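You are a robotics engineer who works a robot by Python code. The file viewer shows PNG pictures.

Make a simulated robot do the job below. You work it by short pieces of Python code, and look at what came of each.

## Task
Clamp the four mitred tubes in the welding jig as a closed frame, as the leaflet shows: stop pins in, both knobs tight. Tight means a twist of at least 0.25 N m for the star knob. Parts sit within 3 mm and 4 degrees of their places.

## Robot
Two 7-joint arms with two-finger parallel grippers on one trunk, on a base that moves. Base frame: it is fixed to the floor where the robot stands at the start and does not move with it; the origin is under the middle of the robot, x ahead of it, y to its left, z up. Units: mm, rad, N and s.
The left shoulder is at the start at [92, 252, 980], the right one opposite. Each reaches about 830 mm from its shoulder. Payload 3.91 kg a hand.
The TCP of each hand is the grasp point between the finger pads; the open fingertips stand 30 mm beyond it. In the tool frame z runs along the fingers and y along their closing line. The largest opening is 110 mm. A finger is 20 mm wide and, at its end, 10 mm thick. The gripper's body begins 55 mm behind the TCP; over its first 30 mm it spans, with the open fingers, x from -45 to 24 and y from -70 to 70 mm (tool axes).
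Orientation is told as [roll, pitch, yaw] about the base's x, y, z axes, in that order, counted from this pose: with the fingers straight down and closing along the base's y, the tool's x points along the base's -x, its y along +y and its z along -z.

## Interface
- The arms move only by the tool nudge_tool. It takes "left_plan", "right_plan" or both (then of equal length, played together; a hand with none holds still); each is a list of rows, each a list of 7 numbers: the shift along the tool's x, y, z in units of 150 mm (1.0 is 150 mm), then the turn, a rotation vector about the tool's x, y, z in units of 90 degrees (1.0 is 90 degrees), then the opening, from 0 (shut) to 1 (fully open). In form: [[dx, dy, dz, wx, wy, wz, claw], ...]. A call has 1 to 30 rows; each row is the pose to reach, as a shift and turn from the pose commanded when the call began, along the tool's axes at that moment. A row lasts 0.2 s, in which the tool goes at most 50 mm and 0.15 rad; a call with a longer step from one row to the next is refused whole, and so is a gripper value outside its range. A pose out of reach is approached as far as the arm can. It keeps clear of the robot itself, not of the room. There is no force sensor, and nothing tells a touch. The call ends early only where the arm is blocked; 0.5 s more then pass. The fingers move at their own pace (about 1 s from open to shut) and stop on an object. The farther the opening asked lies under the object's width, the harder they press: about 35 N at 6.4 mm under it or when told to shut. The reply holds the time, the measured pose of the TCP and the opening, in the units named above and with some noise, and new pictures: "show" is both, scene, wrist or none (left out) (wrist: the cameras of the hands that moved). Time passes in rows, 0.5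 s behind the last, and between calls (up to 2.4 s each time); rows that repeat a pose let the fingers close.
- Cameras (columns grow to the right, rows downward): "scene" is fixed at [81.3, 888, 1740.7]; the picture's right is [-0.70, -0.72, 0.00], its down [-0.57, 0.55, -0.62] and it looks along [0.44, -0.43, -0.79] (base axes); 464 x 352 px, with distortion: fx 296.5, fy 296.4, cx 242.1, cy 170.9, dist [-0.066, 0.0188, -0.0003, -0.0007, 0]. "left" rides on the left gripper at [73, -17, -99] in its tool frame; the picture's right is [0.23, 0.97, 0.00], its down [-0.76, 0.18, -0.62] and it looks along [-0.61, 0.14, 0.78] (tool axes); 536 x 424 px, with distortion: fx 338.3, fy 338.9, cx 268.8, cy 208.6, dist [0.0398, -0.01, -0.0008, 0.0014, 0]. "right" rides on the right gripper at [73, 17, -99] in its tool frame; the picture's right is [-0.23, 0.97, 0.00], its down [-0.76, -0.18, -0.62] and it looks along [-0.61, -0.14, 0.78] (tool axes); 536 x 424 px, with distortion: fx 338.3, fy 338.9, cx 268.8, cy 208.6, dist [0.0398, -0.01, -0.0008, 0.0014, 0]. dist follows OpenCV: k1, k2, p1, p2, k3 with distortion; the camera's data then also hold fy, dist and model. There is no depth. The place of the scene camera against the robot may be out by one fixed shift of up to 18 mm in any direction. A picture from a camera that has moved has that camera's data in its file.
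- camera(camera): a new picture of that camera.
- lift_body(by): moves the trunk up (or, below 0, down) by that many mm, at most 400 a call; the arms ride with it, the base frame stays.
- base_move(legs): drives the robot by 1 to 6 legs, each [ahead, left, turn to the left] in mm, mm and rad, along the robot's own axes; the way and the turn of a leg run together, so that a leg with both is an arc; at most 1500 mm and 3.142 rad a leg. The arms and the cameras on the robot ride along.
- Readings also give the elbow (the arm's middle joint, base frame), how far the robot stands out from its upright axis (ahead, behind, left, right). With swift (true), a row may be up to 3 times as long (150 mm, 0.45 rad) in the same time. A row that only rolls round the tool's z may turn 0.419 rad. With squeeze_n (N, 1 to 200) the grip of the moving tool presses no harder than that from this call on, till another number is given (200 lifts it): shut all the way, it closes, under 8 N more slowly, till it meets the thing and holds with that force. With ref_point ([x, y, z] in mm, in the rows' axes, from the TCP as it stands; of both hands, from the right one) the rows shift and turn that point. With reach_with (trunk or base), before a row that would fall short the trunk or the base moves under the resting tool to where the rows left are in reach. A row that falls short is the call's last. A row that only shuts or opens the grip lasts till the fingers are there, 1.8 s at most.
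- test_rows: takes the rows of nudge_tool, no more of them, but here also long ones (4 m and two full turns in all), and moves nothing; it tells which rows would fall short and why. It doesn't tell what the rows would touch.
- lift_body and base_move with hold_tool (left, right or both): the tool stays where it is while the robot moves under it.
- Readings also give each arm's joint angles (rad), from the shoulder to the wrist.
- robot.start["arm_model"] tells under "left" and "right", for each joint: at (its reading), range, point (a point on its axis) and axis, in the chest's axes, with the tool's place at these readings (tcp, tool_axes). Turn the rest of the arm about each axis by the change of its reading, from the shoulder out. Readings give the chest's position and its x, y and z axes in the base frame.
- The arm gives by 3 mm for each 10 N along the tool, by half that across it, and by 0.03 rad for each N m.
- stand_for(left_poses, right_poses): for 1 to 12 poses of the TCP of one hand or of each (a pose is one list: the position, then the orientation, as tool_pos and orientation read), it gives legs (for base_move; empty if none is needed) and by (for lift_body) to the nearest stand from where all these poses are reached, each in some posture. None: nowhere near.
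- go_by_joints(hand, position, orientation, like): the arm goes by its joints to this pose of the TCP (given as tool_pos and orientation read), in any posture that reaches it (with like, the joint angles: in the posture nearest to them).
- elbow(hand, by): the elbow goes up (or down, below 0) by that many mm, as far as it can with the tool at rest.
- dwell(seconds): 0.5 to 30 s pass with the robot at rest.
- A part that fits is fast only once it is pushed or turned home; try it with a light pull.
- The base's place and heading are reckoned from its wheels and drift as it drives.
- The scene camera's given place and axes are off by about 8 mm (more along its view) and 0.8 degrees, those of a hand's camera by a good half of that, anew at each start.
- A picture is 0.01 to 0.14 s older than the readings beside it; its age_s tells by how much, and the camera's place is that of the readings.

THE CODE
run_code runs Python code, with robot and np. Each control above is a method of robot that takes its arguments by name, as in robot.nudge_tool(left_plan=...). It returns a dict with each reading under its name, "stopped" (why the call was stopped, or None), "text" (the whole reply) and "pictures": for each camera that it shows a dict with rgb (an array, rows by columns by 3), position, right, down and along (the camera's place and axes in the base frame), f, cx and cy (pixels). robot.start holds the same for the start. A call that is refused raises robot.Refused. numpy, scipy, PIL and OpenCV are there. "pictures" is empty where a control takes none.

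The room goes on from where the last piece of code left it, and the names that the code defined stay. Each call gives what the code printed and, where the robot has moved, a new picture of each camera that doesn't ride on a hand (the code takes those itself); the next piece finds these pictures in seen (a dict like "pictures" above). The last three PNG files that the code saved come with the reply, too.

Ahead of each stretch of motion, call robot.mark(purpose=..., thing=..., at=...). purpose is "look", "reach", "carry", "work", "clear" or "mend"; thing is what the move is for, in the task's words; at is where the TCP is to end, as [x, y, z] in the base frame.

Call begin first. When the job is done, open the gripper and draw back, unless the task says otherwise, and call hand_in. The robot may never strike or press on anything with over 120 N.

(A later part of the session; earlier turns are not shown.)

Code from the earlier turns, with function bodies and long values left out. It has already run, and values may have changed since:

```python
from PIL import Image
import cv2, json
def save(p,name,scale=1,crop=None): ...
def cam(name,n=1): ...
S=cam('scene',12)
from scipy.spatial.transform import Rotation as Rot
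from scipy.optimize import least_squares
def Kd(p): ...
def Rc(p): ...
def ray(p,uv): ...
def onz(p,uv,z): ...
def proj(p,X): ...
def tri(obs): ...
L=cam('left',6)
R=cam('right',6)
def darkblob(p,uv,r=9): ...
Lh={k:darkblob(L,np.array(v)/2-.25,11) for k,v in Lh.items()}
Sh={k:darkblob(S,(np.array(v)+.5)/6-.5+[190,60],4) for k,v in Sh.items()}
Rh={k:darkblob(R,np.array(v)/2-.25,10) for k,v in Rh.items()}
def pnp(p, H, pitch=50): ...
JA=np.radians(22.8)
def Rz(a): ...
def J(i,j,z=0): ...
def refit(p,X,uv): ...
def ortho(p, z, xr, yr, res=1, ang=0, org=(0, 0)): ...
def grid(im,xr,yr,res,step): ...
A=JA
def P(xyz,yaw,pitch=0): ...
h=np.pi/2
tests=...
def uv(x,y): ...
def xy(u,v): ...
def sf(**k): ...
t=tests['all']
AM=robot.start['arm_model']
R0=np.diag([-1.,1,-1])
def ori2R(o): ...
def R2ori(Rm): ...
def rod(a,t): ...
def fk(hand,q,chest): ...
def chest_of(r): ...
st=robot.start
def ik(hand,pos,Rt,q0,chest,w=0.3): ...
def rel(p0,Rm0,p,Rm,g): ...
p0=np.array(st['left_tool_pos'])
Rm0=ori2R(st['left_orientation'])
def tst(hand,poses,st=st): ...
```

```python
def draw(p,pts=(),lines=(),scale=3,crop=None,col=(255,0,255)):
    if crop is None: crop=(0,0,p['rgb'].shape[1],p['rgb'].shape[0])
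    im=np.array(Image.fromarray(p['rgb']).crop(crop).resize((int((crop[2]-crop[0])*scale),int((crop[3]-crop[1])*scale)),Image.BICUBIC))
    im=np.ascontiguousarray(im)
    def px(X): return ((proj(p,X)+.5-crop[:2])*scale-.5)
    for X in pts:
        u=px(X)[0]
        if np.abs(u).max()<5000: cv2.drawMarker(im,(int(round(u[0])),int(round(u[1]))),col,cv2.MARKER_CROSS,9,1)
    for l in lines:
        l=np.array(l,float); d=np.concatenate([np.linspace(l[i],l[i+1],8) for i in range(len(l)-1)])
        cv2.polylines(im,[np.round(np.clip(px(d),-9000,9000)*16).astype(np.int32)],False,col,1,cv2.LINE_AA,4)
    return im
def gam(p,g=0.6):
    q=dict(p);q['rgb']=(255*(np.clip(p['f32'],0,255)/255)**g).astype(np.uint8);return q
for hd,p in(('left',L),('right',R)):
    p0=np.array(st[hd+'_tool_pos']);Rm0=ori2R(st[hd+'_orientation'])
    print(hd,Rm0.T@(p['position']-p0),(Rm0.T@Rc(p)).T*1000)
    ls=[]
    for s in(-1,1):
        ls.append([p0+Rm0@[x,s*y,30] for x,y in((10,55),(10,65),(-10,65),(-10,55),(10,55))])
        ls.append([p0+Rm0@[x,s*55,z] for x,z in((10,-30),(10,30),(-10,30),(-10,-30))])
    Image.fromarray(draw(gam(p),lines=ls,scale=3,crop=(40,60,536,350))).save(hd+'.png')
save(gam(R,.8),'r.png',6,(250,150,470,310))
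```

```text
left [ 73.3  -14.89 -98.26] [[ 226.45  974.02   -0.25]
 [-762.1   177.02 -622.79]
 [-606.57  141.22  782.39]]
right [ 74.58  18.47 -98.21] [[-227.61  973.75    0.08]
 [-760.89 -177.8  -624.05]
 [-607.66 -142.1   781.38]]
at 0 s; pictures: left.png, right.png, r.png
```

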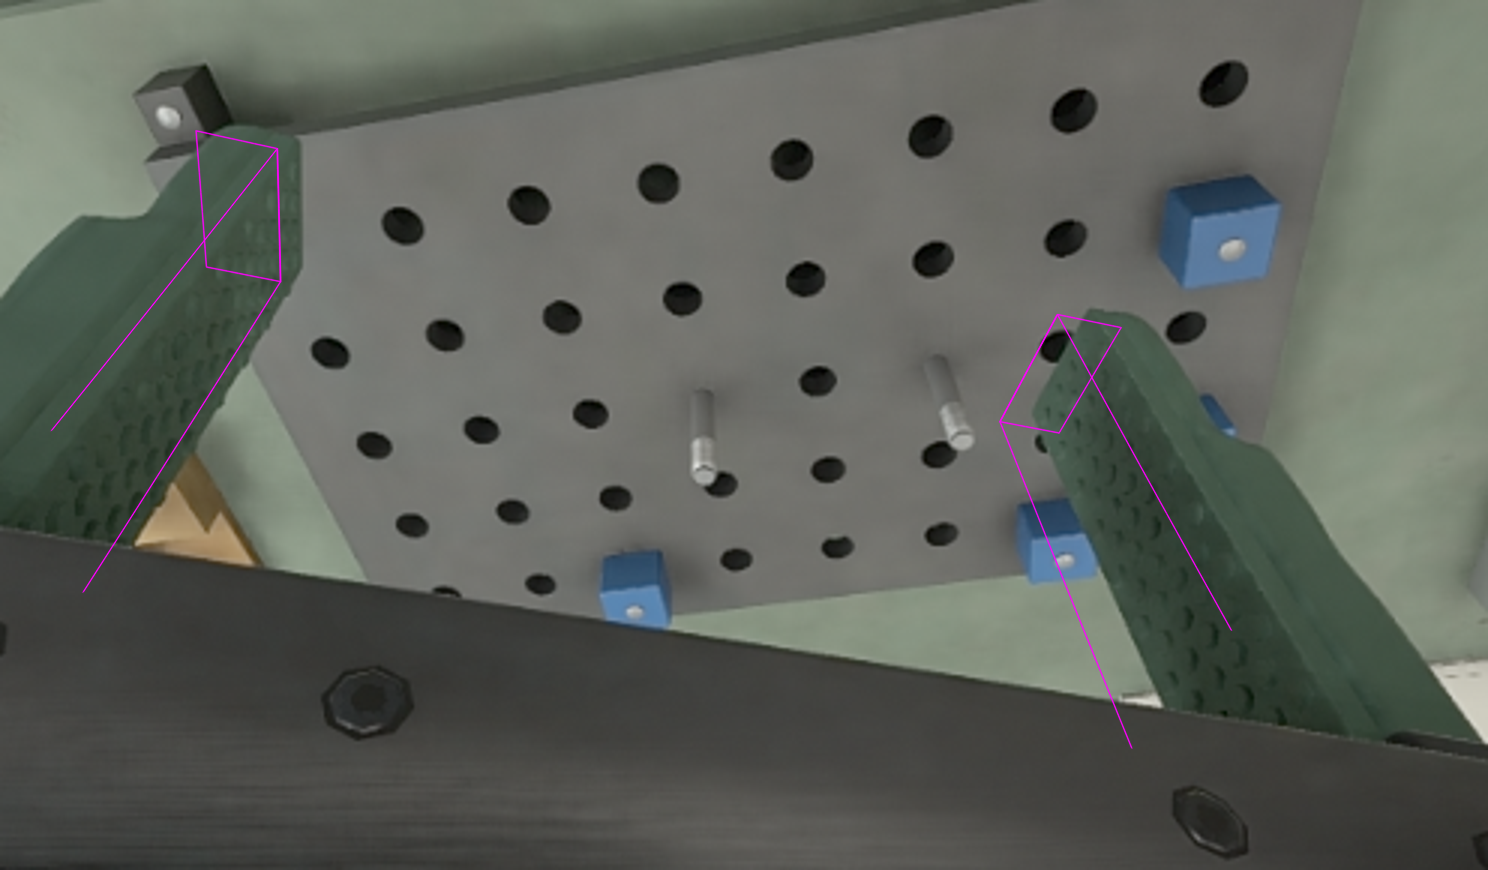

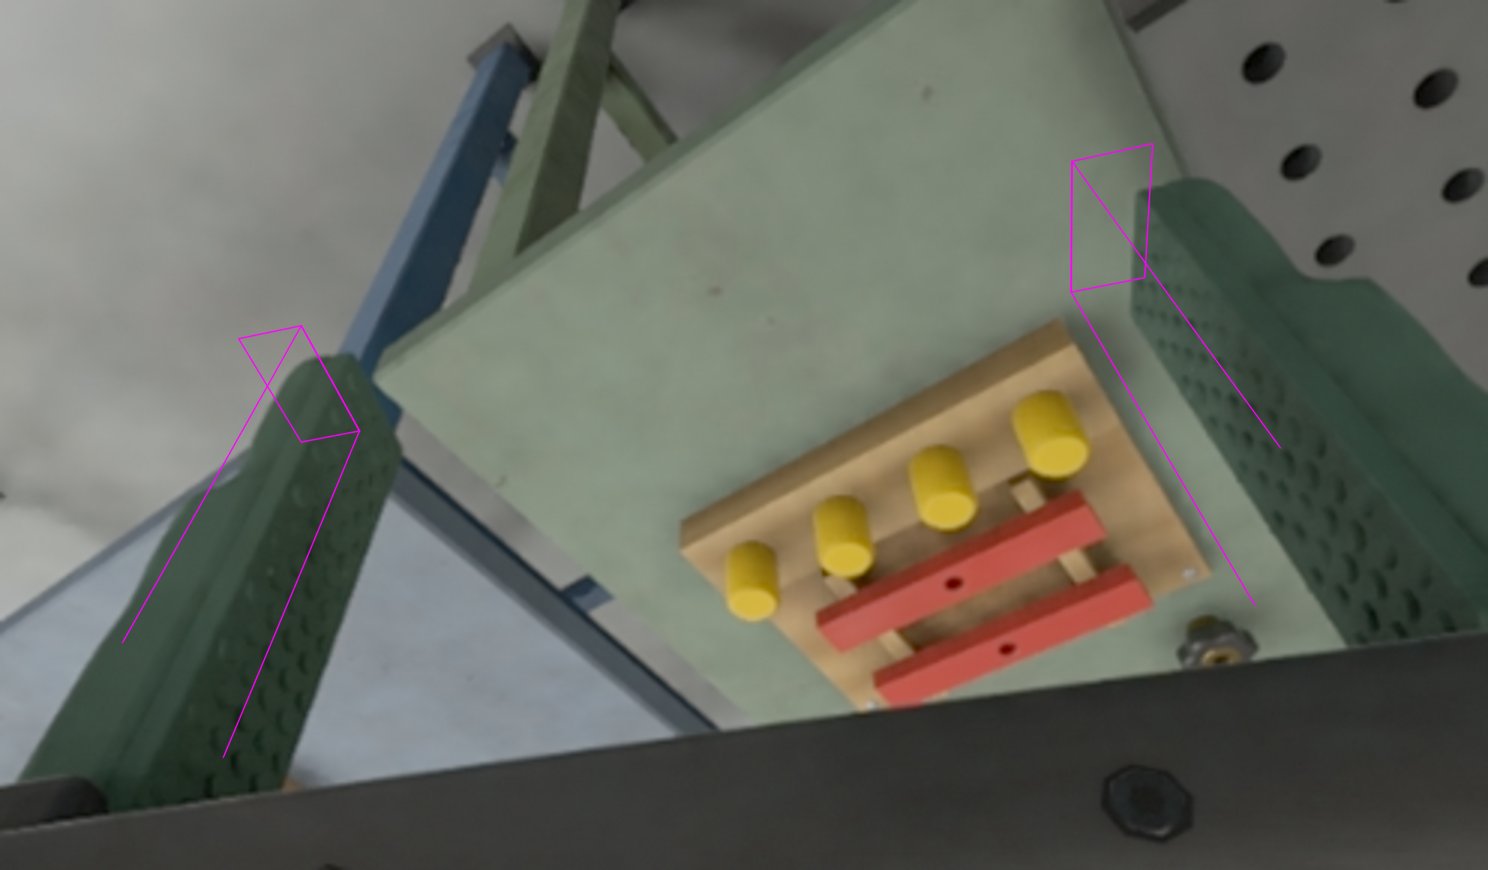

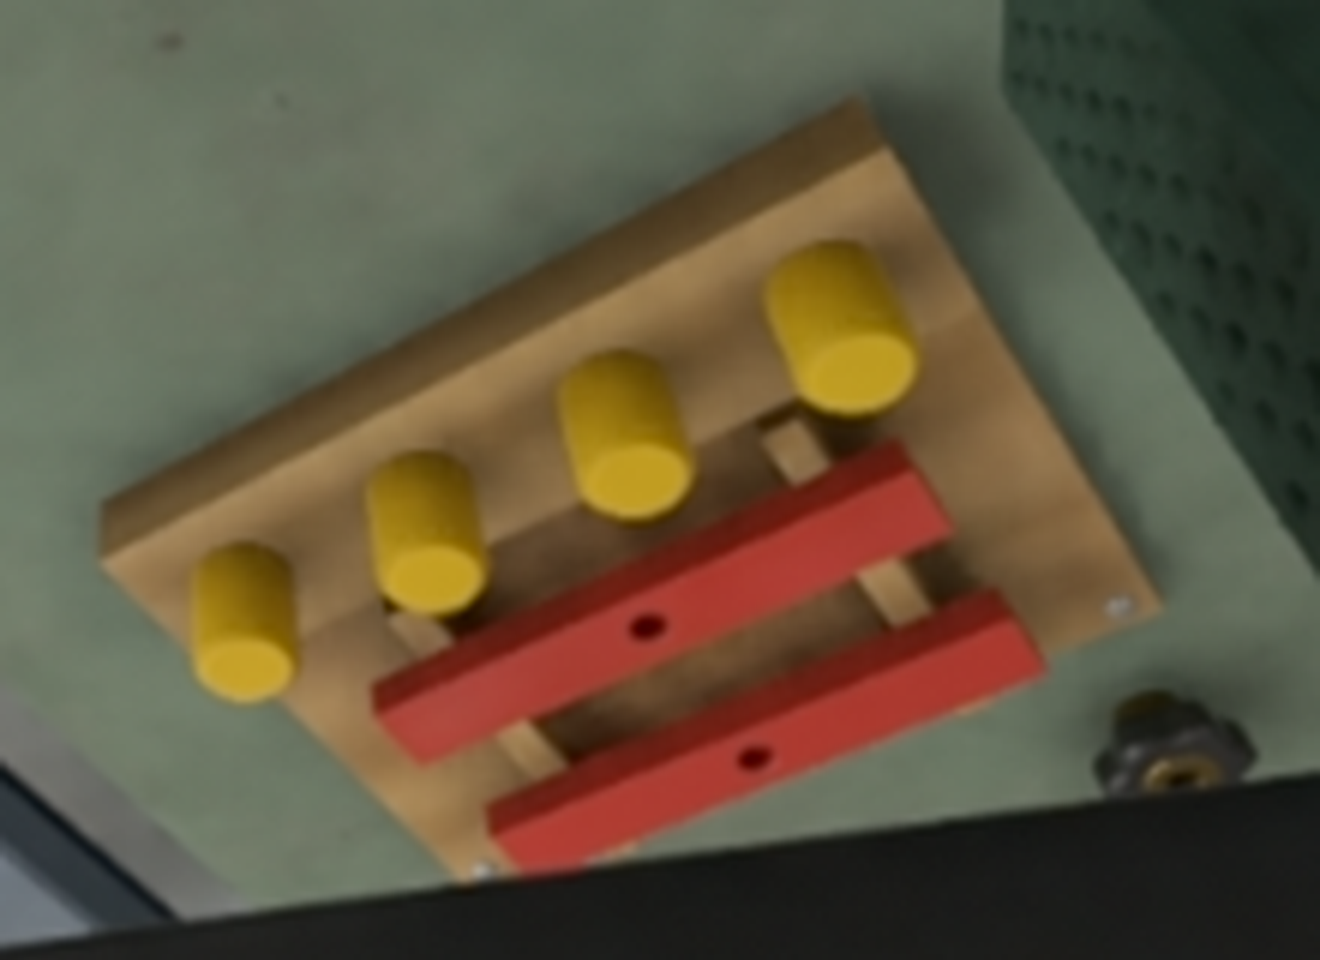

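```python
robot.mark(purpose='reach',thing='stop pins',at=[690,-10,960])
r=robot.lift_body(by=100,hold_tool='both');print(r['text'])
last=r
L1=cam('left',3);R1=cam('right',3)
MOUNT_T={'left':np.array([73,-17,-99.]),'right':np.array([73,17,-99.])}
for hd,p in(('left',L1),('right',R1)):
    p0=np.array(r[hd+'_tool_pos']);Rm0=ori2R(r[hd+'_orientation'])
    print(hd,p['position'],Rm0.T@(p['position']-p0),(Rm0.T@Rc(p)).T*1000, fk(hd,r[hd+'_joint angles'],chest_of(r))[0])
```

```text
clock: 2.1
left_tool_pos: [372.6, 219.1, 1097.7]
left_orientation: [-0.003, 0.002, 0.0]
left_finger_gap: 110.4
left_joint angles: [2.66, 0.902, -1.475, 2.112, -1.0, 1.824, -1.841]
left_elbow: [269.0, 497.2, 1195.3]
right_tool_pos: [417.3, -109.5, 1150.4]
right_orientation: [-0.001, 0.001, 0.001]
right_finger_gap: 110.0
right_joint angles: [2.731, 0.515, -1.508, 1.751, -0.967, 1.813, -1.812]
right_elbow: [323.6, -391.0, 1251.1]
trunk travel left (down, up): [-339.0, 175.0]
robot x, y, heading: [1.8, 1.9, -0.002]
stands out: [463.0, 309.0, 561.0, 453.0]
chest position: [57.4, 0.2, 1085.2]
chest axes: [[0.8528, 0.0, -0.5222], [0.0, 1.0, 0.0], [0.5222, 0.0, 0.8528]]
left [ 300.1  202.4 1196. ] [ 72.7  -16.99 -98.1 ] [[ 227.72  973.73   -1.15]
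 [-761.76  177.41 -623.09]
 [-606.52  142.76  782.15]] [ 372.44  218.73 1097.83]
right [ 344.8  -94.  1250.2] [ 72.58  15.47 -99.74] [[-228.39  973.57   -2.11]
 [-760.43 -179.75 -624.05]
 [-607.94 -140.92  781.38]] [ 417.15 -110.16 1150.68]
at 2 s; pictures: scene
```

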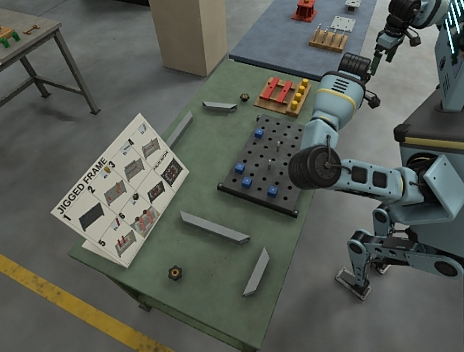

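```python
def tst2(lp,rp,st):
    kw={}
    for hand,poses in(('left',lp),('right',rp)):
        if poses:
            p0=np.array(st[hand+'_tool_pos']);Rm0=ori2R(st[hand+'_orientation'])
            kw[hand+'_plan']=[rel(p0,Rm0,p,ori2R([0,0,y] if np.isscalar(y) else y),1) for p,y in poses]
    return robot.test_rows(**kw)['text']
for bu,bv in((210,40),(230,40)):
    def B(u,v,z): return [u-bu,v-bv,z]
    park=(B(600,450,1100),0)
    rp=[(B(631,-277,960),0),(B(631,-277,880),0),(B(631,-460,880),0),(B(560,0,950),0),(B(513,183,950),0),(B(513,183,870),0),(B(513,183,950),0),(B(513,-17,870),0),(B(663,-67,870),0),(B(867,-234,950),0),(B(867,-234,850),0),(B(772,-357,860),-h),(B(613,133,950),0),(B(613,133,880),0)]
    print(bu,tst2([park]*len(rp),rp,last))
    lp=[(B(600,300,1000),h),(B(538,83,950),h),(B(538,83,860),h),(B(688,83,860),h),(B(702,432,950),0),(B(702,432,840),0),(B(510,518,950),h),(B(510,518,840),h),(B(613,208,950),0),(B(613,208,860),0),(B(743,619,950),h),(B(743,619,850),h)]
    print(bu,tst2(lp,[(B(650,-300,1100),0)]*len(lp),last))
```

```text
210 every row is in reach
210 every row is in reach
230 left hand would fall short: row 1 (row 1: joint 1, 6 at its end (1 is at the shoulder); short by 5.0 mm and 0.0 rad; another posture of the arm reaches the last pose; with reach_with the robot looks for a place from which the rows are in reach)
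right hand would fall short: row 5 (row 5: the arm would meet the robot's body; short by 20.0 mm and 0.0 rad; another posture of the arm reaches the last pose; with reach_with the robot looks for a place from which the rows are in reach)
230 every row is in reach
at 2 s; pictures: scene
```

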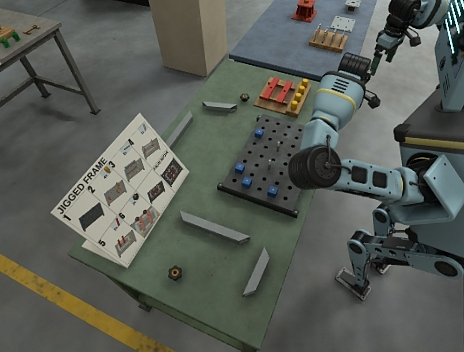

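```python
def leg_to(r,x,y,t):
    x0,y0,t0=r['robot x, y, heading']; th=t-t0
    d=Rz(-t0)[:2,:2]@[x-x0,y-y0]
    M=np.eye(2) if abs(th)<1e-6 else np.array([[np.sin(th),-(1-np.cos(th))],[1-np.cos(th),np.sin(th)]])/th
    a=np.linalg.solve(M,d); return [float(a[0]),float(a[1]),float(th)]
OBS=[]   # calibration views
OBS.append(dict(hand='left',p=L,r=st,H=Lh,stand=0));OBS.append(dict(hand='right',p=R,r=st,H=Rh,stand=0))
JA=np.radians(22.95)
lg=leg_to(last,*xy(200,40),JA);print(lg)
robot.mark(purpose='reach',thing='stop pins',at=[690,-10,960])
r=robot.base_move(legs=[lg]);print(r['text']);last=r
L2=cam('left',4);R2=cam('right',4)
save(gam(L2,.8),'l.png',2);save(gam(R2,.8),'r.png',2)
```

```text
[187.08577602336837, 78.19739056888501, 0.40255306333269864]
clock: 4.0
left_tool_pos: [425.7, 458.6, 1098.0]
left_orientation: [-0.002, 0.002, 0.399]
left_finger_gap: 110.4
left_joint angles: [2.662, 0.902, -1.473, 2.11, -0.998, 1.826, -1.841]
left_elbow: [221.3, 672.9, 1195.4]
right_tool_pos: [593.7, 173.9, 1152.0]
right_orientation: [-0.002, 0.0, 0.4]
right_finger_gap: 110.0
right_joint angles: [2.733, 0.515, -1.506, 1.751, -0.965, 1.813, -1.812]
right_elbow: [615.0, -120.1, 1251.3]
trunk travel left (down, up): [-338.0, 176.0]
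robot x, y, heading: [164.9, 112.7, 0.402]
stands out: [463.0, 308.0, 561.0, 453.0]
chest position: [221.1, 135.2, 1085.3]
chest axes: [[0.7854, 0.3316, -0.5227], [-0.3892, 0.9212, -0.0004], [0.4814, 0.2038, 0.8525]]
at 4 s; pictures: scene, l.png, r.png
```

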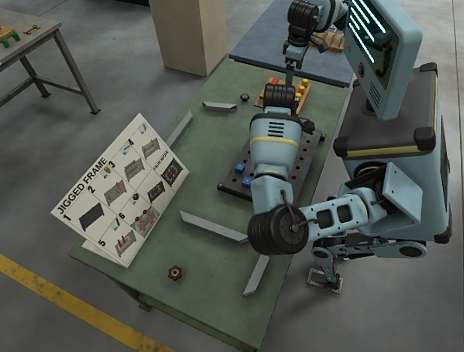

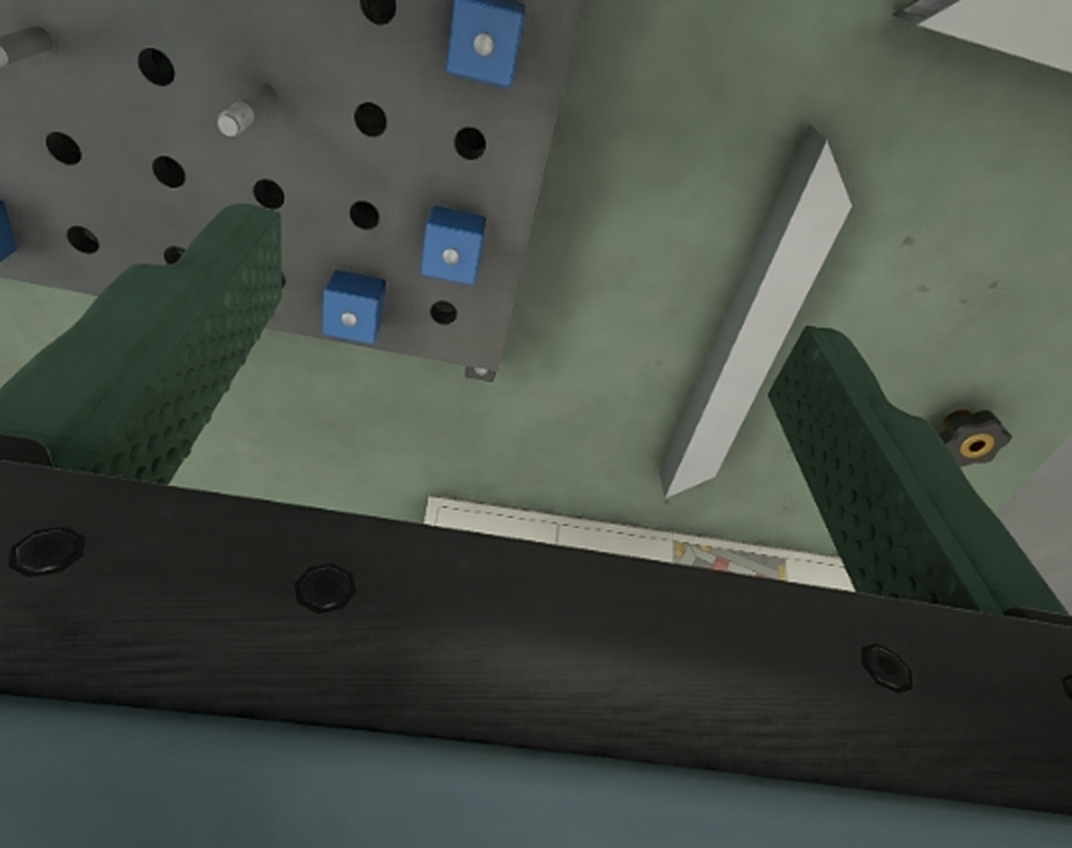

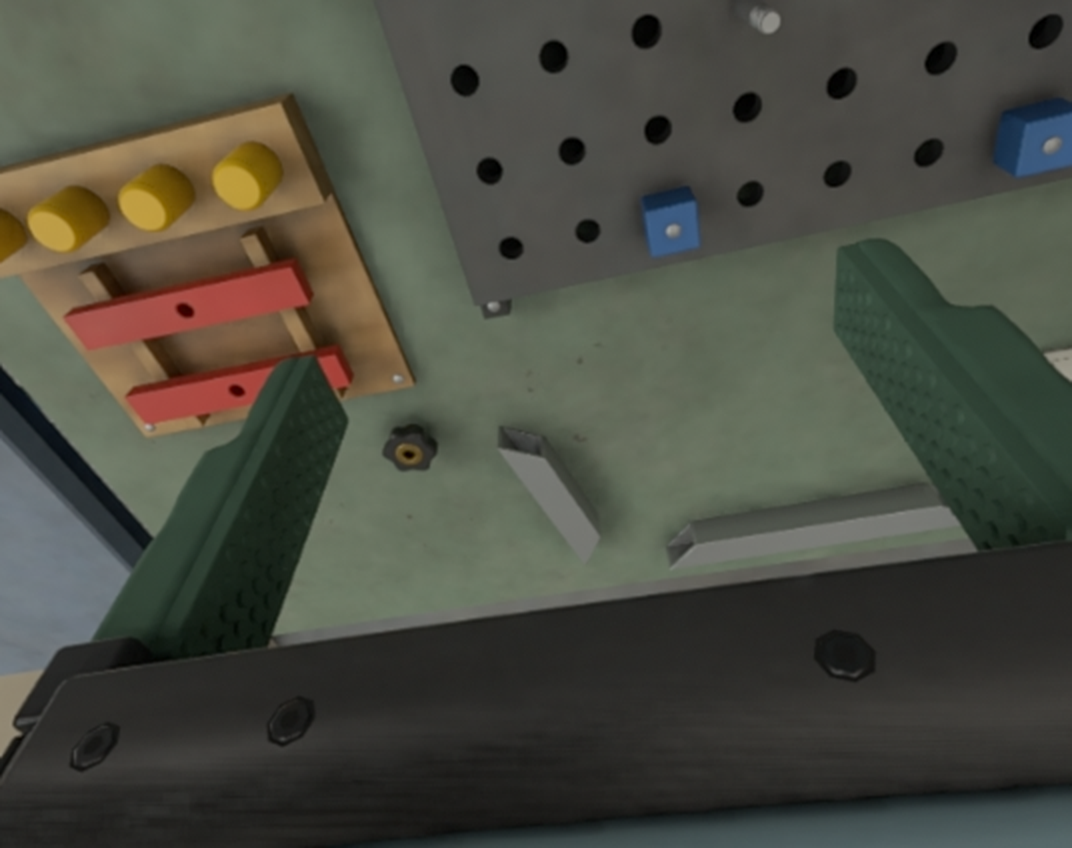

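```python
from scipy.ndimage import map_coordinates
def nomR(hd):
    t=MOUNT_T[hd];al=np.array([0,0,-5.])-t;al/=np.linalg.norm(al)
    rt=np.cross([0,0,1.],-al);rt/=np.linalg.norm(rt)
    if rt[1]<0: rt=-rt
    return np.array([rt,np.cross(al,rt),al]).T
CAL={'left':np.zeros(6),'right':np.zeros(6)}
def toolpose(hd,p,r):
    Ra=Rc(p)@nomR(hd).T; pa=p['position']-Ra@MOUNT_T[hd]
    Rb=ori2R(r[hd+'_orientation']);pb=np.array(r[hd+'_tool_pos'])
    return (pa+pb)/2,Rot.from_matrix([Ra,Rb]).mean().as_matrix()
def mkcam(hd,p,tp,cal=None):
    cal=CAL[hd] if cal is None else cal
    pos,Rt=tp;q=dict(p);q['position']=pos+Rt@(MOUNT_T[hd]+cal[:3])
    q['right'],q['down'],q['along']=(Rt@Rot.from_rotvec(cal[3:]/1000).as_matrix()@nomR(hd)).T
    q['tp']=tp;q['hand']=hd
    return q
JIG={0:np.array([380.,412.5,JA]),1:np.array([380.,412.5,JA])};JZ=837.;STAND=1
def Jw(i,j,z=0,s=None):
    g=JIG[STAND if s is None else s]; return np.array([g[0],g[1],JZ])+Rz(g[2])@[j*50,-i*50,z]
HOLES=[(i,j) for i in range(8) for j in range(5) if (i,j) not in[(0,1),(0,3),(1,4),(5,4),(2,2),(4,2)]]
def samp(p,X,ch=None):
    u=proj(p,X); g=p['f32'].mean(2) if ch is None else ch
    return map_coordinates(g,[u[:,1],u[:,0]],order=1,cval=np.nan)
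def fit_hole(p,c,r0=6.,rng=3.,iters=3):
    c=np.array(c,float);g=p['f32'].mean(2)
    ang=np.linspace(0,2*np.pi,32,endpoint=False);rs=np.arange(r0-rng,r0+rng+.01,.1)
    D=np.c_[np.cos(ang),np.sin(ang),0*ang]
    for it in range(iters):
        X=c+D[:,None,:]*rs[None,:,None]
        v=samp(p,X.reshape(-1,3),g).reshape(len(ang),-1)
        if np.isnan(v).any(): return None
        lo=v[:,:8].min(1);hi=np.median(v[:,-8:],axis=1);ok=(hi-lo>0.35*hi)&(hi>25)
        if ok.sum()<22: return None
        pts=[]
        for k in np.where(ok)[0]:
            t=(lo[k]+hi[k])/2; idx=np.where(v[k]<t)[0].max()
            if idx>=len(rs)-1: continue
            pts.append(c[:2]+D[k,:2]*(rs[idx]+.1*(t-v[k,idx])/(v[k,idx+1]-v[k,idx])))
        if len(pts)<20: return None
        pts=np.array(pts)
        s=least_squares(lambda x:np.linalg.norm(pts-x[:2],axis=1)-x[2],[*c[:2],r0],loss='soft_l1',f_scale=.2)
        c[:2]=s.x[:2]
    return c,s.x[2],np.sqrt(np.mean(s.fun**2)),len(pts)
def find_holes(q,s=None,coarse=True):
    ks=[];
    for k in HOLES:
        X=Jw(*k,s=s)
        if (X-q['position'])@q['along']<30: continue
        if np.linalg.norm(((X-q['position'])@Rc(q))[:2])/((X-q['position'])@q['along'])>1.1: continue
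        ks.append(k)
    if not ks: return {}
    X=np.array([Jw(*k,s=s) for k in ks]);sh=np.zeros(3)
    if coarse:
        g=q['f32'].mean(2);ang=np.linspace(0,2*np.pi,8,endpoint=False);D=np.c_[np.cos(ang),np.sin(ang),0*ang]
        best=-1
        for dx in np.arange(-16,17,2.):
            for dy in np.arange(-16,17,2.):
                a=samp(q,(X[:,None]+[dx,dy,0]+D*3.5).reshape(-1,3),g).reshape(len(X),8).mean(1);b=samp(q,(X[:,None]+[dx,dy,0]+D*9).reshape(-1,3),g).reshape(len(X),8).min(1)
                sc=np.nansum(np.clip(b-a,0,40))
                if sc>best:best=sc;sh=np.array([dx,dy,0])
    H={};rad=[]
    for k,x in zip(ks,X):
        f=fit_hole(q,x+sh,7,4.5,2)
        if f is None: continue
        f=fit_hole(q,f[0],f[1],2.5,2)
        if f is None or f[2]>0.3 or f[3]<29 or not 5.3<f[1]<9: continue
        H[k]=proj(q,f[0])[0];rad.append(f[1])
    q['rad']=np.mean(rad) if rad else None
    return H
OBS=[]
def addobs(hd,p,r,s=None,verbose=True):
    s=STAND if s is None else s
    tp=toolpose(hd,p,r);q=mkcam(hd,p,tp);H=find_holes(q,s)
    if verbose: print(hd,'holes',len(H),'rad',q.get('rad'))
    if len(H)>=3: OBS.append(dict(hand=hd,p=p,tp=tp,H=H,stand=s))
    return q
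addobs('left',L,st,0);addobs('right',R,st,0);addobs('left',L2,last);addobs('right',R2,last)
FING={'left':[((10,-55),(301,143)),((-10,-55),(302,268)),((10,55),(1090,310)),((-10,55),(1033,410))],
 'right':[((10,-55),(352,354)),((-10,-55),(401,448)),((10,55),(1138,192)),((-10,55),(1132,312))]}
EXTRA=[]  # (hand, point in tool, pixel, sigma)
def bundle(verbose=True):
    global JZ
    stands=sorted(set(o['stand'] for o in OBS));ns=len(stands);n=len(OBS)
    x0=np.r_[CAL['left'],CAL['right'],JZ,30,9.5,np.concatenate([JIG[s]*[1,1,1000] for s in stands]),np.concatenate([o.get('d',np.zeros(6)) for o in OBS])]
    I=(np.zeros(3),np.eye(3))
    def f(x,det=False):
        cal={'left':x[:6],'right':x[6:12]};res=[x[:12]/np.array([5,5,5,8,8,8]*2),[(x[13]-29.5)/.7,(x[14]-9.5)/.5]];out=[]
        for hd in cal:
            q=mkcam(hd,L,I,cal[hd])
            X=[[np.sign(a[0])*x[14],a[1],x[13]] for a,b in FING[hd]];u=np.array([b for a,b in FING[hd]]);u=(u+.5)/3-.5+[40,60]
            e=(proj(q,X)-u);res.append(e.ravel()/1.0);out.append((hd,'fing',e.ravel()))
        for hd,X,u,sg in EXTRA:
            e=proj(mkcam(hd,L,I,cal[hd]),X)[0]-u;res.append(e/sg);out.append((hd,'extra',e))
        for m,o in enumerate(OBS):
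            g=x[15+3*stands.index(o['stand']):][:3];d=x[15+3*ns+6*m:][:6]
            tp=(o['tp'][0]+d[:3],Rot.from_rotvec(d[3:]/1000).as_matrix()@o['tp'][1])
            q=mkcam(o['hand'],o['p'],tp,cal[o['hand']])
            X=np.array([[k[1]*50,-k[0]*50,0] for k in o['H']])@Rz(g[2]/1000).T+[g[0],g[1],x[12]]
            e=proj(q,X)-np.array(list(o['H'].values()));res.append(e.ravel()/.25);res.append(d/[.5,.5,.5,1.2,1.2,1.2])
            out.append((o['hand'],o['stand'],len(e),round(e.std(),2),round(np.abs(e).max(),2),d))
        return out if det else np.concatenate(res)
    s=least_squares(f,x0,loss='soft_l1',f_scale=2.);x=s.x
    CAL['left']=x[:6];CAL['right']=x[6:12];JZ=x[12]
    for i,k in enumerate(stands): JIG[k]=x[15+3*i:][:3]/[1,1,1000]
    for m,o in enumerate(OBS): o['d']=x[15+3*ns+6*m:][:6]
    if verbose:
        sd=np.sqrt(np.diag(np.linalg.inv(s.jac.T@s.jac)))
        for o in f(x,True)[-int(verbose) if verbose>1 else 0:]: print(*o)
        print('cal',x[:6],x[6:12],'\nsd',sd[:13],'\nJZ',JZ,x[13:15],{k:(v[:2],round(np.degrees(v[2]),2)) for k,v in JIG.items()})
bundle()
```

```text
left holes 27 rad 7.946370031152782
right holes 5 rad 7.930502656190981
left holes 9 rad 7.993506466242312
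right holes 15 rad 7.906770741050964
left fing [ 0.21 -0.06  0.33 -0.23 -0.41 -0.02 -0.05  0.06]
right fing [-0.44 -0.22  0.04  0.48  0.07 -0.03  0.1   0.07]
left 0 27 0.05 0.11 [-0.01  0.19 -0.36  1.    0.42  0.22]
right 0 5 0.04 0.07 [ 0.01 -0.19 -0.1  -0.49 -0.01 -0.19]
left 1 9 0.06 0.16 [ 0.15 -0.23  0.69 -0.74 -0.82 -0.17]
right 1 15 0.04 0.1 [-0.15  0.23 -0.13  0.39  0.22  0.2 ]
cal [-2.38 -1.31  1.45 -0.28 -1.2   1.65] [ 4.31 -4.97  4.08  5.18  3.34  0.62] 
sd [0.37 0.39 0.83 1.56 1.75 2.46 0.48 0.44 0.84 1.84 2.69 2.41 0.89] 
JZ 837.206541393072 [29.4   9.16] {0: (array([382.27, 409.76]), np.float64(23.13)), 1: (array([383.29, 409.28]), np.float64(23.14))}
at 4 s; pictures: none, as the robot has not moved
```

```python
def cq(o):
    d=o.get('d',np.zeros(6));return mkcam(o['hand'],o['p'],(o['tp'][0]+d[:3],Rot.from_rotvec(d[3:]/1000).as_matrix()@o['tp'][1]))
def toJ(X,s=None):
    g=JIG[STAND if s is None else s];return (np.array(X)-[g[0],g[1],JZ])@Rz(g[2])
def fromJ(X,s=None):
    g=JIG[STAND if s is None else s];return np.array(X,float)@Rz(g[2]).T+[g[0],g[1],JZ]
def jc(q,s=None):
    # camera expressed in jig frame (x away, y left, z up; origin hole (0,0))
    g=JIG[STAND if s is None else s];c=dict(q);c['position']=toJ(q['position'],s)
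    for k in('right','down','along'):c[k]=q[k]@Rz(g[2])
    return c
cL0,cR0,cL2,cR2=[jc(cq(o),o['stand']) for o in OBS]
cS=refit(S,[[k[1]*50,-k[0]*50,0] for k in Sh],list(Sh.values()))
def p2(u): return (np.array(u)+.5)/2-.5
def p6(u,o): return (np.array(u)+.5)/6-.5+o
print('pin1',tri([(cR0,p6((860,372),(250,150))),(cR2,p2((236,182)))]))
print('pin2',tri([(cR0,p6((641,481),(250,150))),(cR2,p2((142,204)))]))
print('pin3',tri([(cR0,p6((435,579),(250,150))),(cR2,p2((52,226)))]))
print('bar1',tri([(cR0,p6((647,626),(250,150))),(cR2,p2((185,310)))]))
print('bar2',tri([(cR0,p6((754,758),(250,150))),(cR2,p2((237,390)))]))
print('knobA',tri([(cR0,p6((1180,778),(250,150))),(cR2,p2((408,454)))]))
print('stud2',tri([(cL0,p2((721,411))),(cL2,p2((229,125)))]))
print('blue01',tri([(cL0,p2((902,286))),(cL2,p2((483,44)))]))
print('screw',tri([(cR0,p6((1120,605),(250,150))),(cR2,p2((398,378)))]))
save(gam(R2,.8),'r.png',5,(220,190,500,310))
save(gam(L2,.8),'l.png',4,(200,0,536,280))
```

```text
pin1 (array([ 117.32, -489.59,   22.81]), [array([ 0.2, -0.5]), array([-0.4,  0.5])])
pin2 (array([ 116.72, -548.04,   24.42]), [array([ 0.2, -0.6]), array([-0.5,  0.6])])
pin3 (array([ 117.43, -608.36,   23.01]), [array([ 0.2, -0.6]), array([-0.6,  0.7])])
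bar1 (array([ 195.11, -580.76,   -3.44]), [array([-0. ,  0.1]), array([ 0.1, -0.2])])
bar2 (array([ 265.24, -580.71,   -3.47]), [array([ 0., -0.]), array([-0.,  0.])])
knobA (array([ 361.93, -481.45,  -12.83]), [array([-0.1,  0.3]), array([ 0.2, -0.3])])
stud2 (array([100.18, -99.75,  50.17]), [array([-0.2,  0.3]), array([ 0.3, -0.3])])
blue01 (array([49.81,  0.08, 27.21]), [array([-0.1,  0.1]), array([ 0.1, -0.1])])
screw (array([ 299.71, -470.42,  -32.22]), [array([-0. ,  0.1]), array([ 0.1, -0.1])])
at 4 s; pictures: r.png, l.png
```

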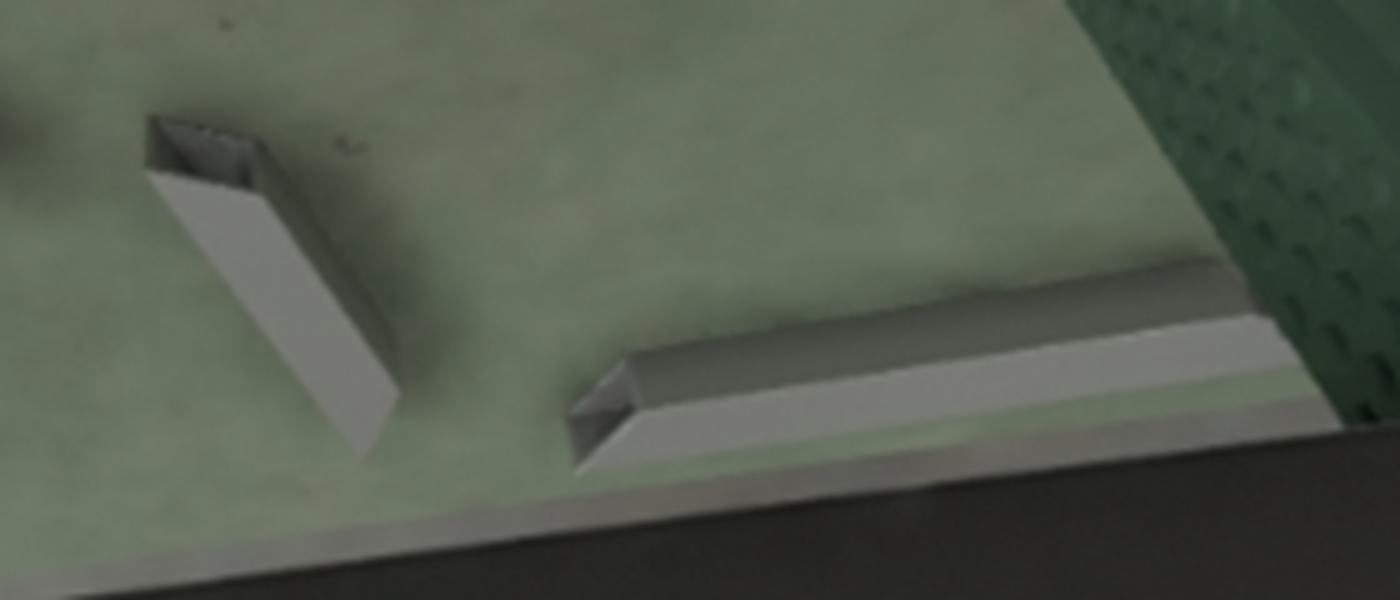

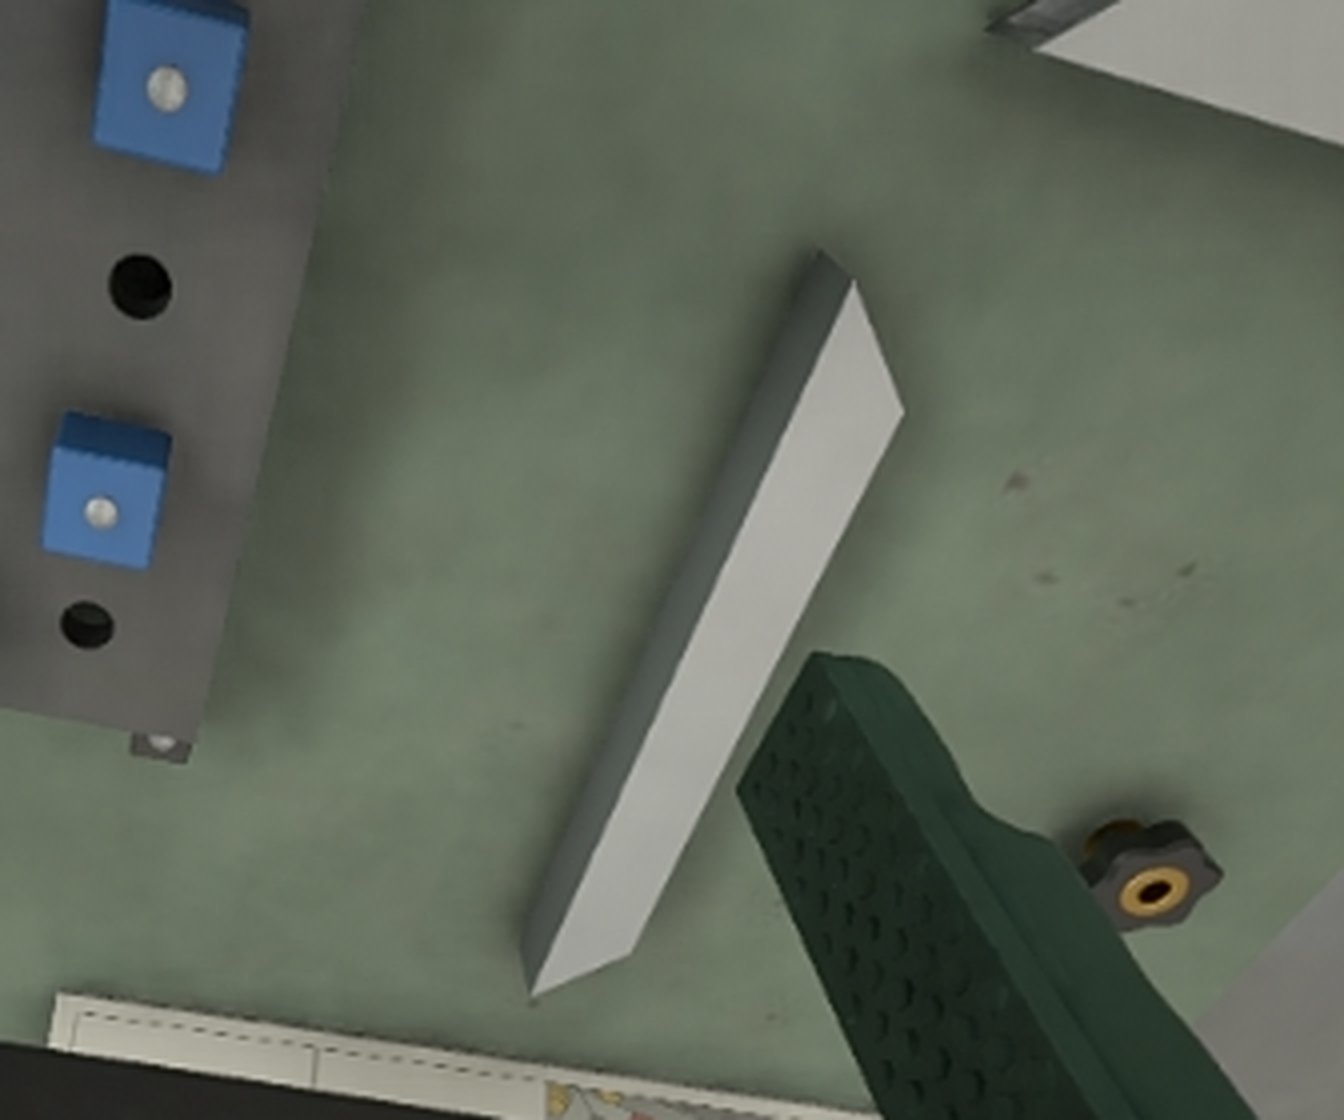

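```python
def pc(u,o,s): return (np.array(u,float)+.5)/s-.5+o
sA=[pc(u,(220,190),5) for u in[(146,171),(262,193),(401,394),(361,459)]]
lB=[pc(u,(200,0),4) for u in[(855,281),(905,411),(632,952),(532,998)]]
lA=[pc(u,(220,190),5) for u in[(578,471),(640,410),(1270,316)]]
for z in(-10,-15,-20):
    a=onz(cR2,sA,z);b=onz(cL2,lB,z)
    print(z,a,np.linalg.norm(a[0]-a[3]),np.linalg.norm(a[1]-a[2]),'\n',b,np.linalg.norm(b[0]-b[3]),np.linalg.norm(b[1]-b[2]))
    print(onz(cR2,lA,z))
print(onz(cL2,[pc((820,249),(200,0),4)],-40),onz(cR2,[pc((150,116),(220,190),5)],-40))
print('blue',onz(cL2,[pc(u,(200,0),4) for u in[(57,443),(170,466),(148,569),(42,550)]],25))
print('knobB',onz(cL2,[pc((1154,891),(200,0),4)],-12.8))
xr=(-150,650);yr=(-750,550)
cS['rgb']=gam(S,.8)['rgb']
Image.fromarray(grid(ortho(cS,-15,xr,yr),xr,yr,1,50)).save('top.png')
```

```text
-10 [[ 370.68 -406.24  -10.  ]
 [ 388.64 -371.28  -10.  ]
 [ 496.17 -343.76  -10.  ]
 [ 528.89 -365.04  -10.  ]] 163.48934994024722 110.99522479696957 
 [[ 61.46 180.33 -10.  ]
 [ 89.83 210.29 -10.  ]
 [297.77 215.83 -10.  ]
 [328.99 187.95 -10.  ]] 267.6338502522472 208.02041958824282
[[ 553.86 -285.67  -10.  ]
 [ 524.07 -259.52  -10.  ]
 [ 521.64  -45.01  -10.  ]]
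-15 [[ 374.82 -407.66  -15.  ]
 [ 393.   -372.28  -15.  ]
 [ 501.81 -344.43  -15.  ]
 [ 534.92 -365.97  -15.  ]] 165.43897986722394 112.31885604325417 
 [[ 62.47 182.63 -15.  ]
 [ 91.21 213.   -15.  ]
 [301.99 218.62 -15.  ]
 [333.63 190.36 -15.  ]] 271.2740856798057 210.84981990635276
[[ 560.19 -285.65  -15.  ]
 [ 530.04 -259.19  -15.  ]
 [ 527.58  -42.12  -15.  ]]
-20 [[ 378.96 -409.08  -20.  ]
 [ 397.35 -373.28  -20.  ]
 [ 507.44 -345.11  -20.  ]
 [ 540.95 -366.9   -20.  ]] 167.38860979420045 113.64248728953885 
 [[ 63.47 184.93 -20.  ]
 [ 92.6  215.71 -20.  ]
 [306.21 221.4  -20.  ]
 [338.27 192.76 -20.  ]] 274.9143211073641 213.6792202244627
[[ 566.51 -285.63  -20.  ]
 [ 536.01 -258.86  -20.  ]
 [ 533.52  -39.24  -20.  ]]
[[ 61.78 180.66 -40.  ]] [[ 371.77 -406.78  -40.  ]]
blue [[134.5  -13.75  25.  ]
 [134.05  15.34  25.  ]
 [164.13  14.57  25.  ]
 [164.99 -14.09  25.  ]]
knobB [[230.69 384.56 -12.8 ]]
at 4 s; pictures: top.png
```

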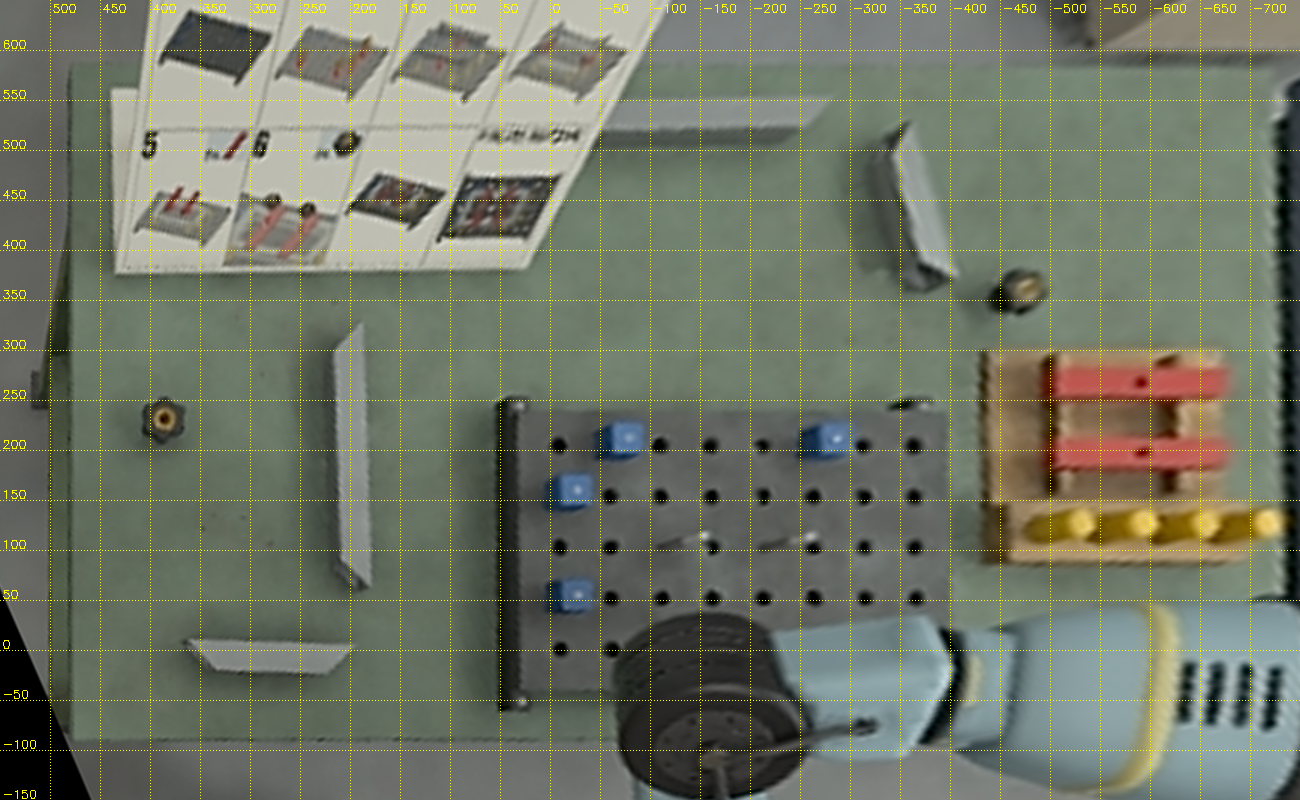

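```python
from scipy.interpolate import PchipInterpolator
CMD={}
def W(xyz): return fromJ(xyz)
def Ro(e): return ori2R([e[0],e[1],e[2]+JIG[STAND][2]])
def eul(Rm,near=0):
    e=R2ori(Rm);e[2]-=JIG[STAND][2];e[2]=(e[2]-near+np.pi)%(2*np.pi)-np.pi+near;return e
def sync(r,hands=('left','right'),ps=None):
    for hd in hands:
        pos=np.array(r[hd+'_tool_pos']);Rm=ori2R(r[hd+'_orientation'])
        if ps and hd in ps: pos,Rm=ps[hd]
        old=CMD.get(hd,dict(e=np.zeros(3),g=1.))
        CMD[hd]=dict(p=toJ(pos),e=eul(Rm,old['e'][2]),g=old['g'])
sync(last,ps={'left':cq(OBS[2])['tp'],'right':cq(OBS[3])['tp']})
def path(hd,wps,vmax=44,wmax=.135,blend=True,ease=True):
    """wps: list of (xyz, yaw or euler or None, gap mm or None) in the jig frame -> list of states"""
    c=CMD[hd];Pn=[np.r_[c['p'],c['e'],c['g']]]
    for w in wps:
        p,e,g=(list(w)+[None,None])[:3]
        e=Pn[-1][3:6] if e is None else (np.array([0,0,e]) if np.isscalar(e) else np.array(e))
        Pn.append(np.r_[Pn[-1][:3] if p is None else p,e,Pn[-1][6] if g is None else g/110])
    Pn=np.array(Pn,float)
    def cost(D): return np.maximum(np.linalg.norm(D[:,:3],axis=1)/vmax,np.linalg.norm(D[:,3:6],axis=1)/wmax)
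    t=np.r_[0,np.cumsum(np.maximum(cost(np.diff(Pn,axis=0)),1e-3))]
    tt=np.linspace(0,t[-1],600)
    Q=PchipInterpolator(t,Pn)(tt) if blend and len(Pn)>2 else np.array([np.interp(tt,t,Pn[:,k]) for k in range(7)]).T
    s=np.r_[0,np.cumsum(cost(np.diff(Q,axis=0))+1e-9)];T=s[-1]
    if ease and T>1.5:
        n=int(np.ceil(T+1.2)); w=np.ones(n);w[0]=.5;w[-1]=.3
    else: n=max(1,int(np.ceil(T)));w=np.ones(n)
    ss=np.cumsum(w)/w.sum()*T
    out=np.array([np.interp(ss,s,Q[:,k]) for k in range(7)]).T;out[-1]=Pn[-1]
    return list(out)
def rows_of(hd,states):
    c=CMD[hd];p0=W(c['p']);Rm0=Ro(c['e']);out=[];prev=np.zeros(3)
    for s in states:
        rv=Rot.from_matrix(Rm0.T@Ro(s[3:6])).as_rotvec();a=np.linalg.norm(rv)
        if a>1e-6:
            alt=rv/a*(a-2*np.pi)
            if np.linalg.norm(alt-prev)<np.linalg.norm(rv-prev): rv=alt
        prev=rv
        out.append([float(x) for x in np.r_[Rm0.T@(W(s[:3])-p0)/150,rv/(np.pi/2),np.clip(s[6],0,1)]])
    return out
def state(hd): c=CMD[hd];return np.r_[c['p'],c['e'],c['g']]
def meas(hd,r=None):
    r=last if r is None else r
    return toJ(r[hd+'_tool_pos']),eul(ori2R(r[hd+'_orientation']),CMD[hd]['e'][2])
def run(left=None,right=None,test=False,**kw):
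    global last
    pl={k:list(v) for k,v in(('left',left),('right',right)) if v is not None}
    n=max(len(v) for v in pl.values())
    for k in pl: pl[k]+= [pl[k][-1]]*(n-len(pl[k]))
    if test:
        idx=np.unique(np.round(np.linspace(0,n-1,min(n,30))).astype(int))
        t=robot.test_rows(**{k+'_plan':rows_of(k,[v[i] for i in idx]) for k,v in pl.items()})['text'];print(n,'rows:',t);return t=='every row is in reach'
    for a in range(0,n,30):
        r=robot.nudge_tool(**{k+'_plan':rows_of(k,v[a:a+30]) for k,v in pl.items()},**kw);last=r
        for k,v in pl.items():
            s=v[a:a+30][-1];CMD[k]=dict(p=s[:3].copy(),e=s[3:6].copy(),g=s[6])
        if r['stopped']:
            print('STOPPED',r['stopped'],r['text']);sync(r,tuple(pl));return r
    for k in pl:
        p,e=meas(k);print(k,'t',r['clock'],'at',p,'err',p-CMD[k]['p'],'ang mrad',(e-CMD[k]['e'])*1000,'gap',r[k+'_finger_gap'],'q',r[k+'_joint angles'])
    return r
def look(hd,n=3,add=True):
    p=cam(hd,n);tp=toolpose(hd,p,last)
    k=len(OBS)
    if add: addobs(hd,p,last)
    q=jc(mkcam(hd,p,tp));q['raw']=p;q['obs']=OBS[-1] if len(OBS)>k else None
    q['tj']=(toJ(tp[0]),Rz(-JIG[STAND][2])@tp[1])
    return q
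def mark(purpose,thing,at): robot.mark(purpose=purpose,thing=thing,at=[round(float(x),1) for x in W(at)])
print(CMD)
lp=path('left',[([235,215,255],[0,-.58,-.17],None)])
rp=path('right',[([117,-489.5,100],0,46)])
if run(lp,rp,test=True):
    mark('reach','stop pin',[117,-489.5,100]);run(lp,rp)
    qL=look('left',8);qR=look('right')
    Image.fromarray(qL['rgb'][::-1,::-1]).resize((1608,1272),Image.LANCZOS).save('l.png');save(gam(qR,.8),'r.png',2)
```

```text
{'left': {'p': array([ 58.4 ,  28.97, 259.93]), 'e': array([-0.,  0., -0.]), 'g': 1.0}, 'right': {'p': array([ 100.87, -299.52,  314.39]), 'e': array([-0., -0., -0.]), 'g': 1.0}}
8 rows: every row is in reach
left t 6.7 at [233.71 211.92 257.99] err [-1.29 -3.08  2.99] ang mrad [1.   1.   2.07] gap 110.4 q [2.457, 1.244, -1.44, 1.808, -1.588, 1.45, -2.724]
right t 6.7 at [ 115.   -489.69   96.99] err [-2.   -0.19 -3.01] ang mrad [ 6.   -3.   -1.93] gap 46.0 q [2.368, 1.138, -1.71, 2.131, -1.435, 1.585, -2.155]
left holes 0 rad None
right holes 1 rad 7.924422770678739
at 7 s; pictures: scene, l.png, r.png
```

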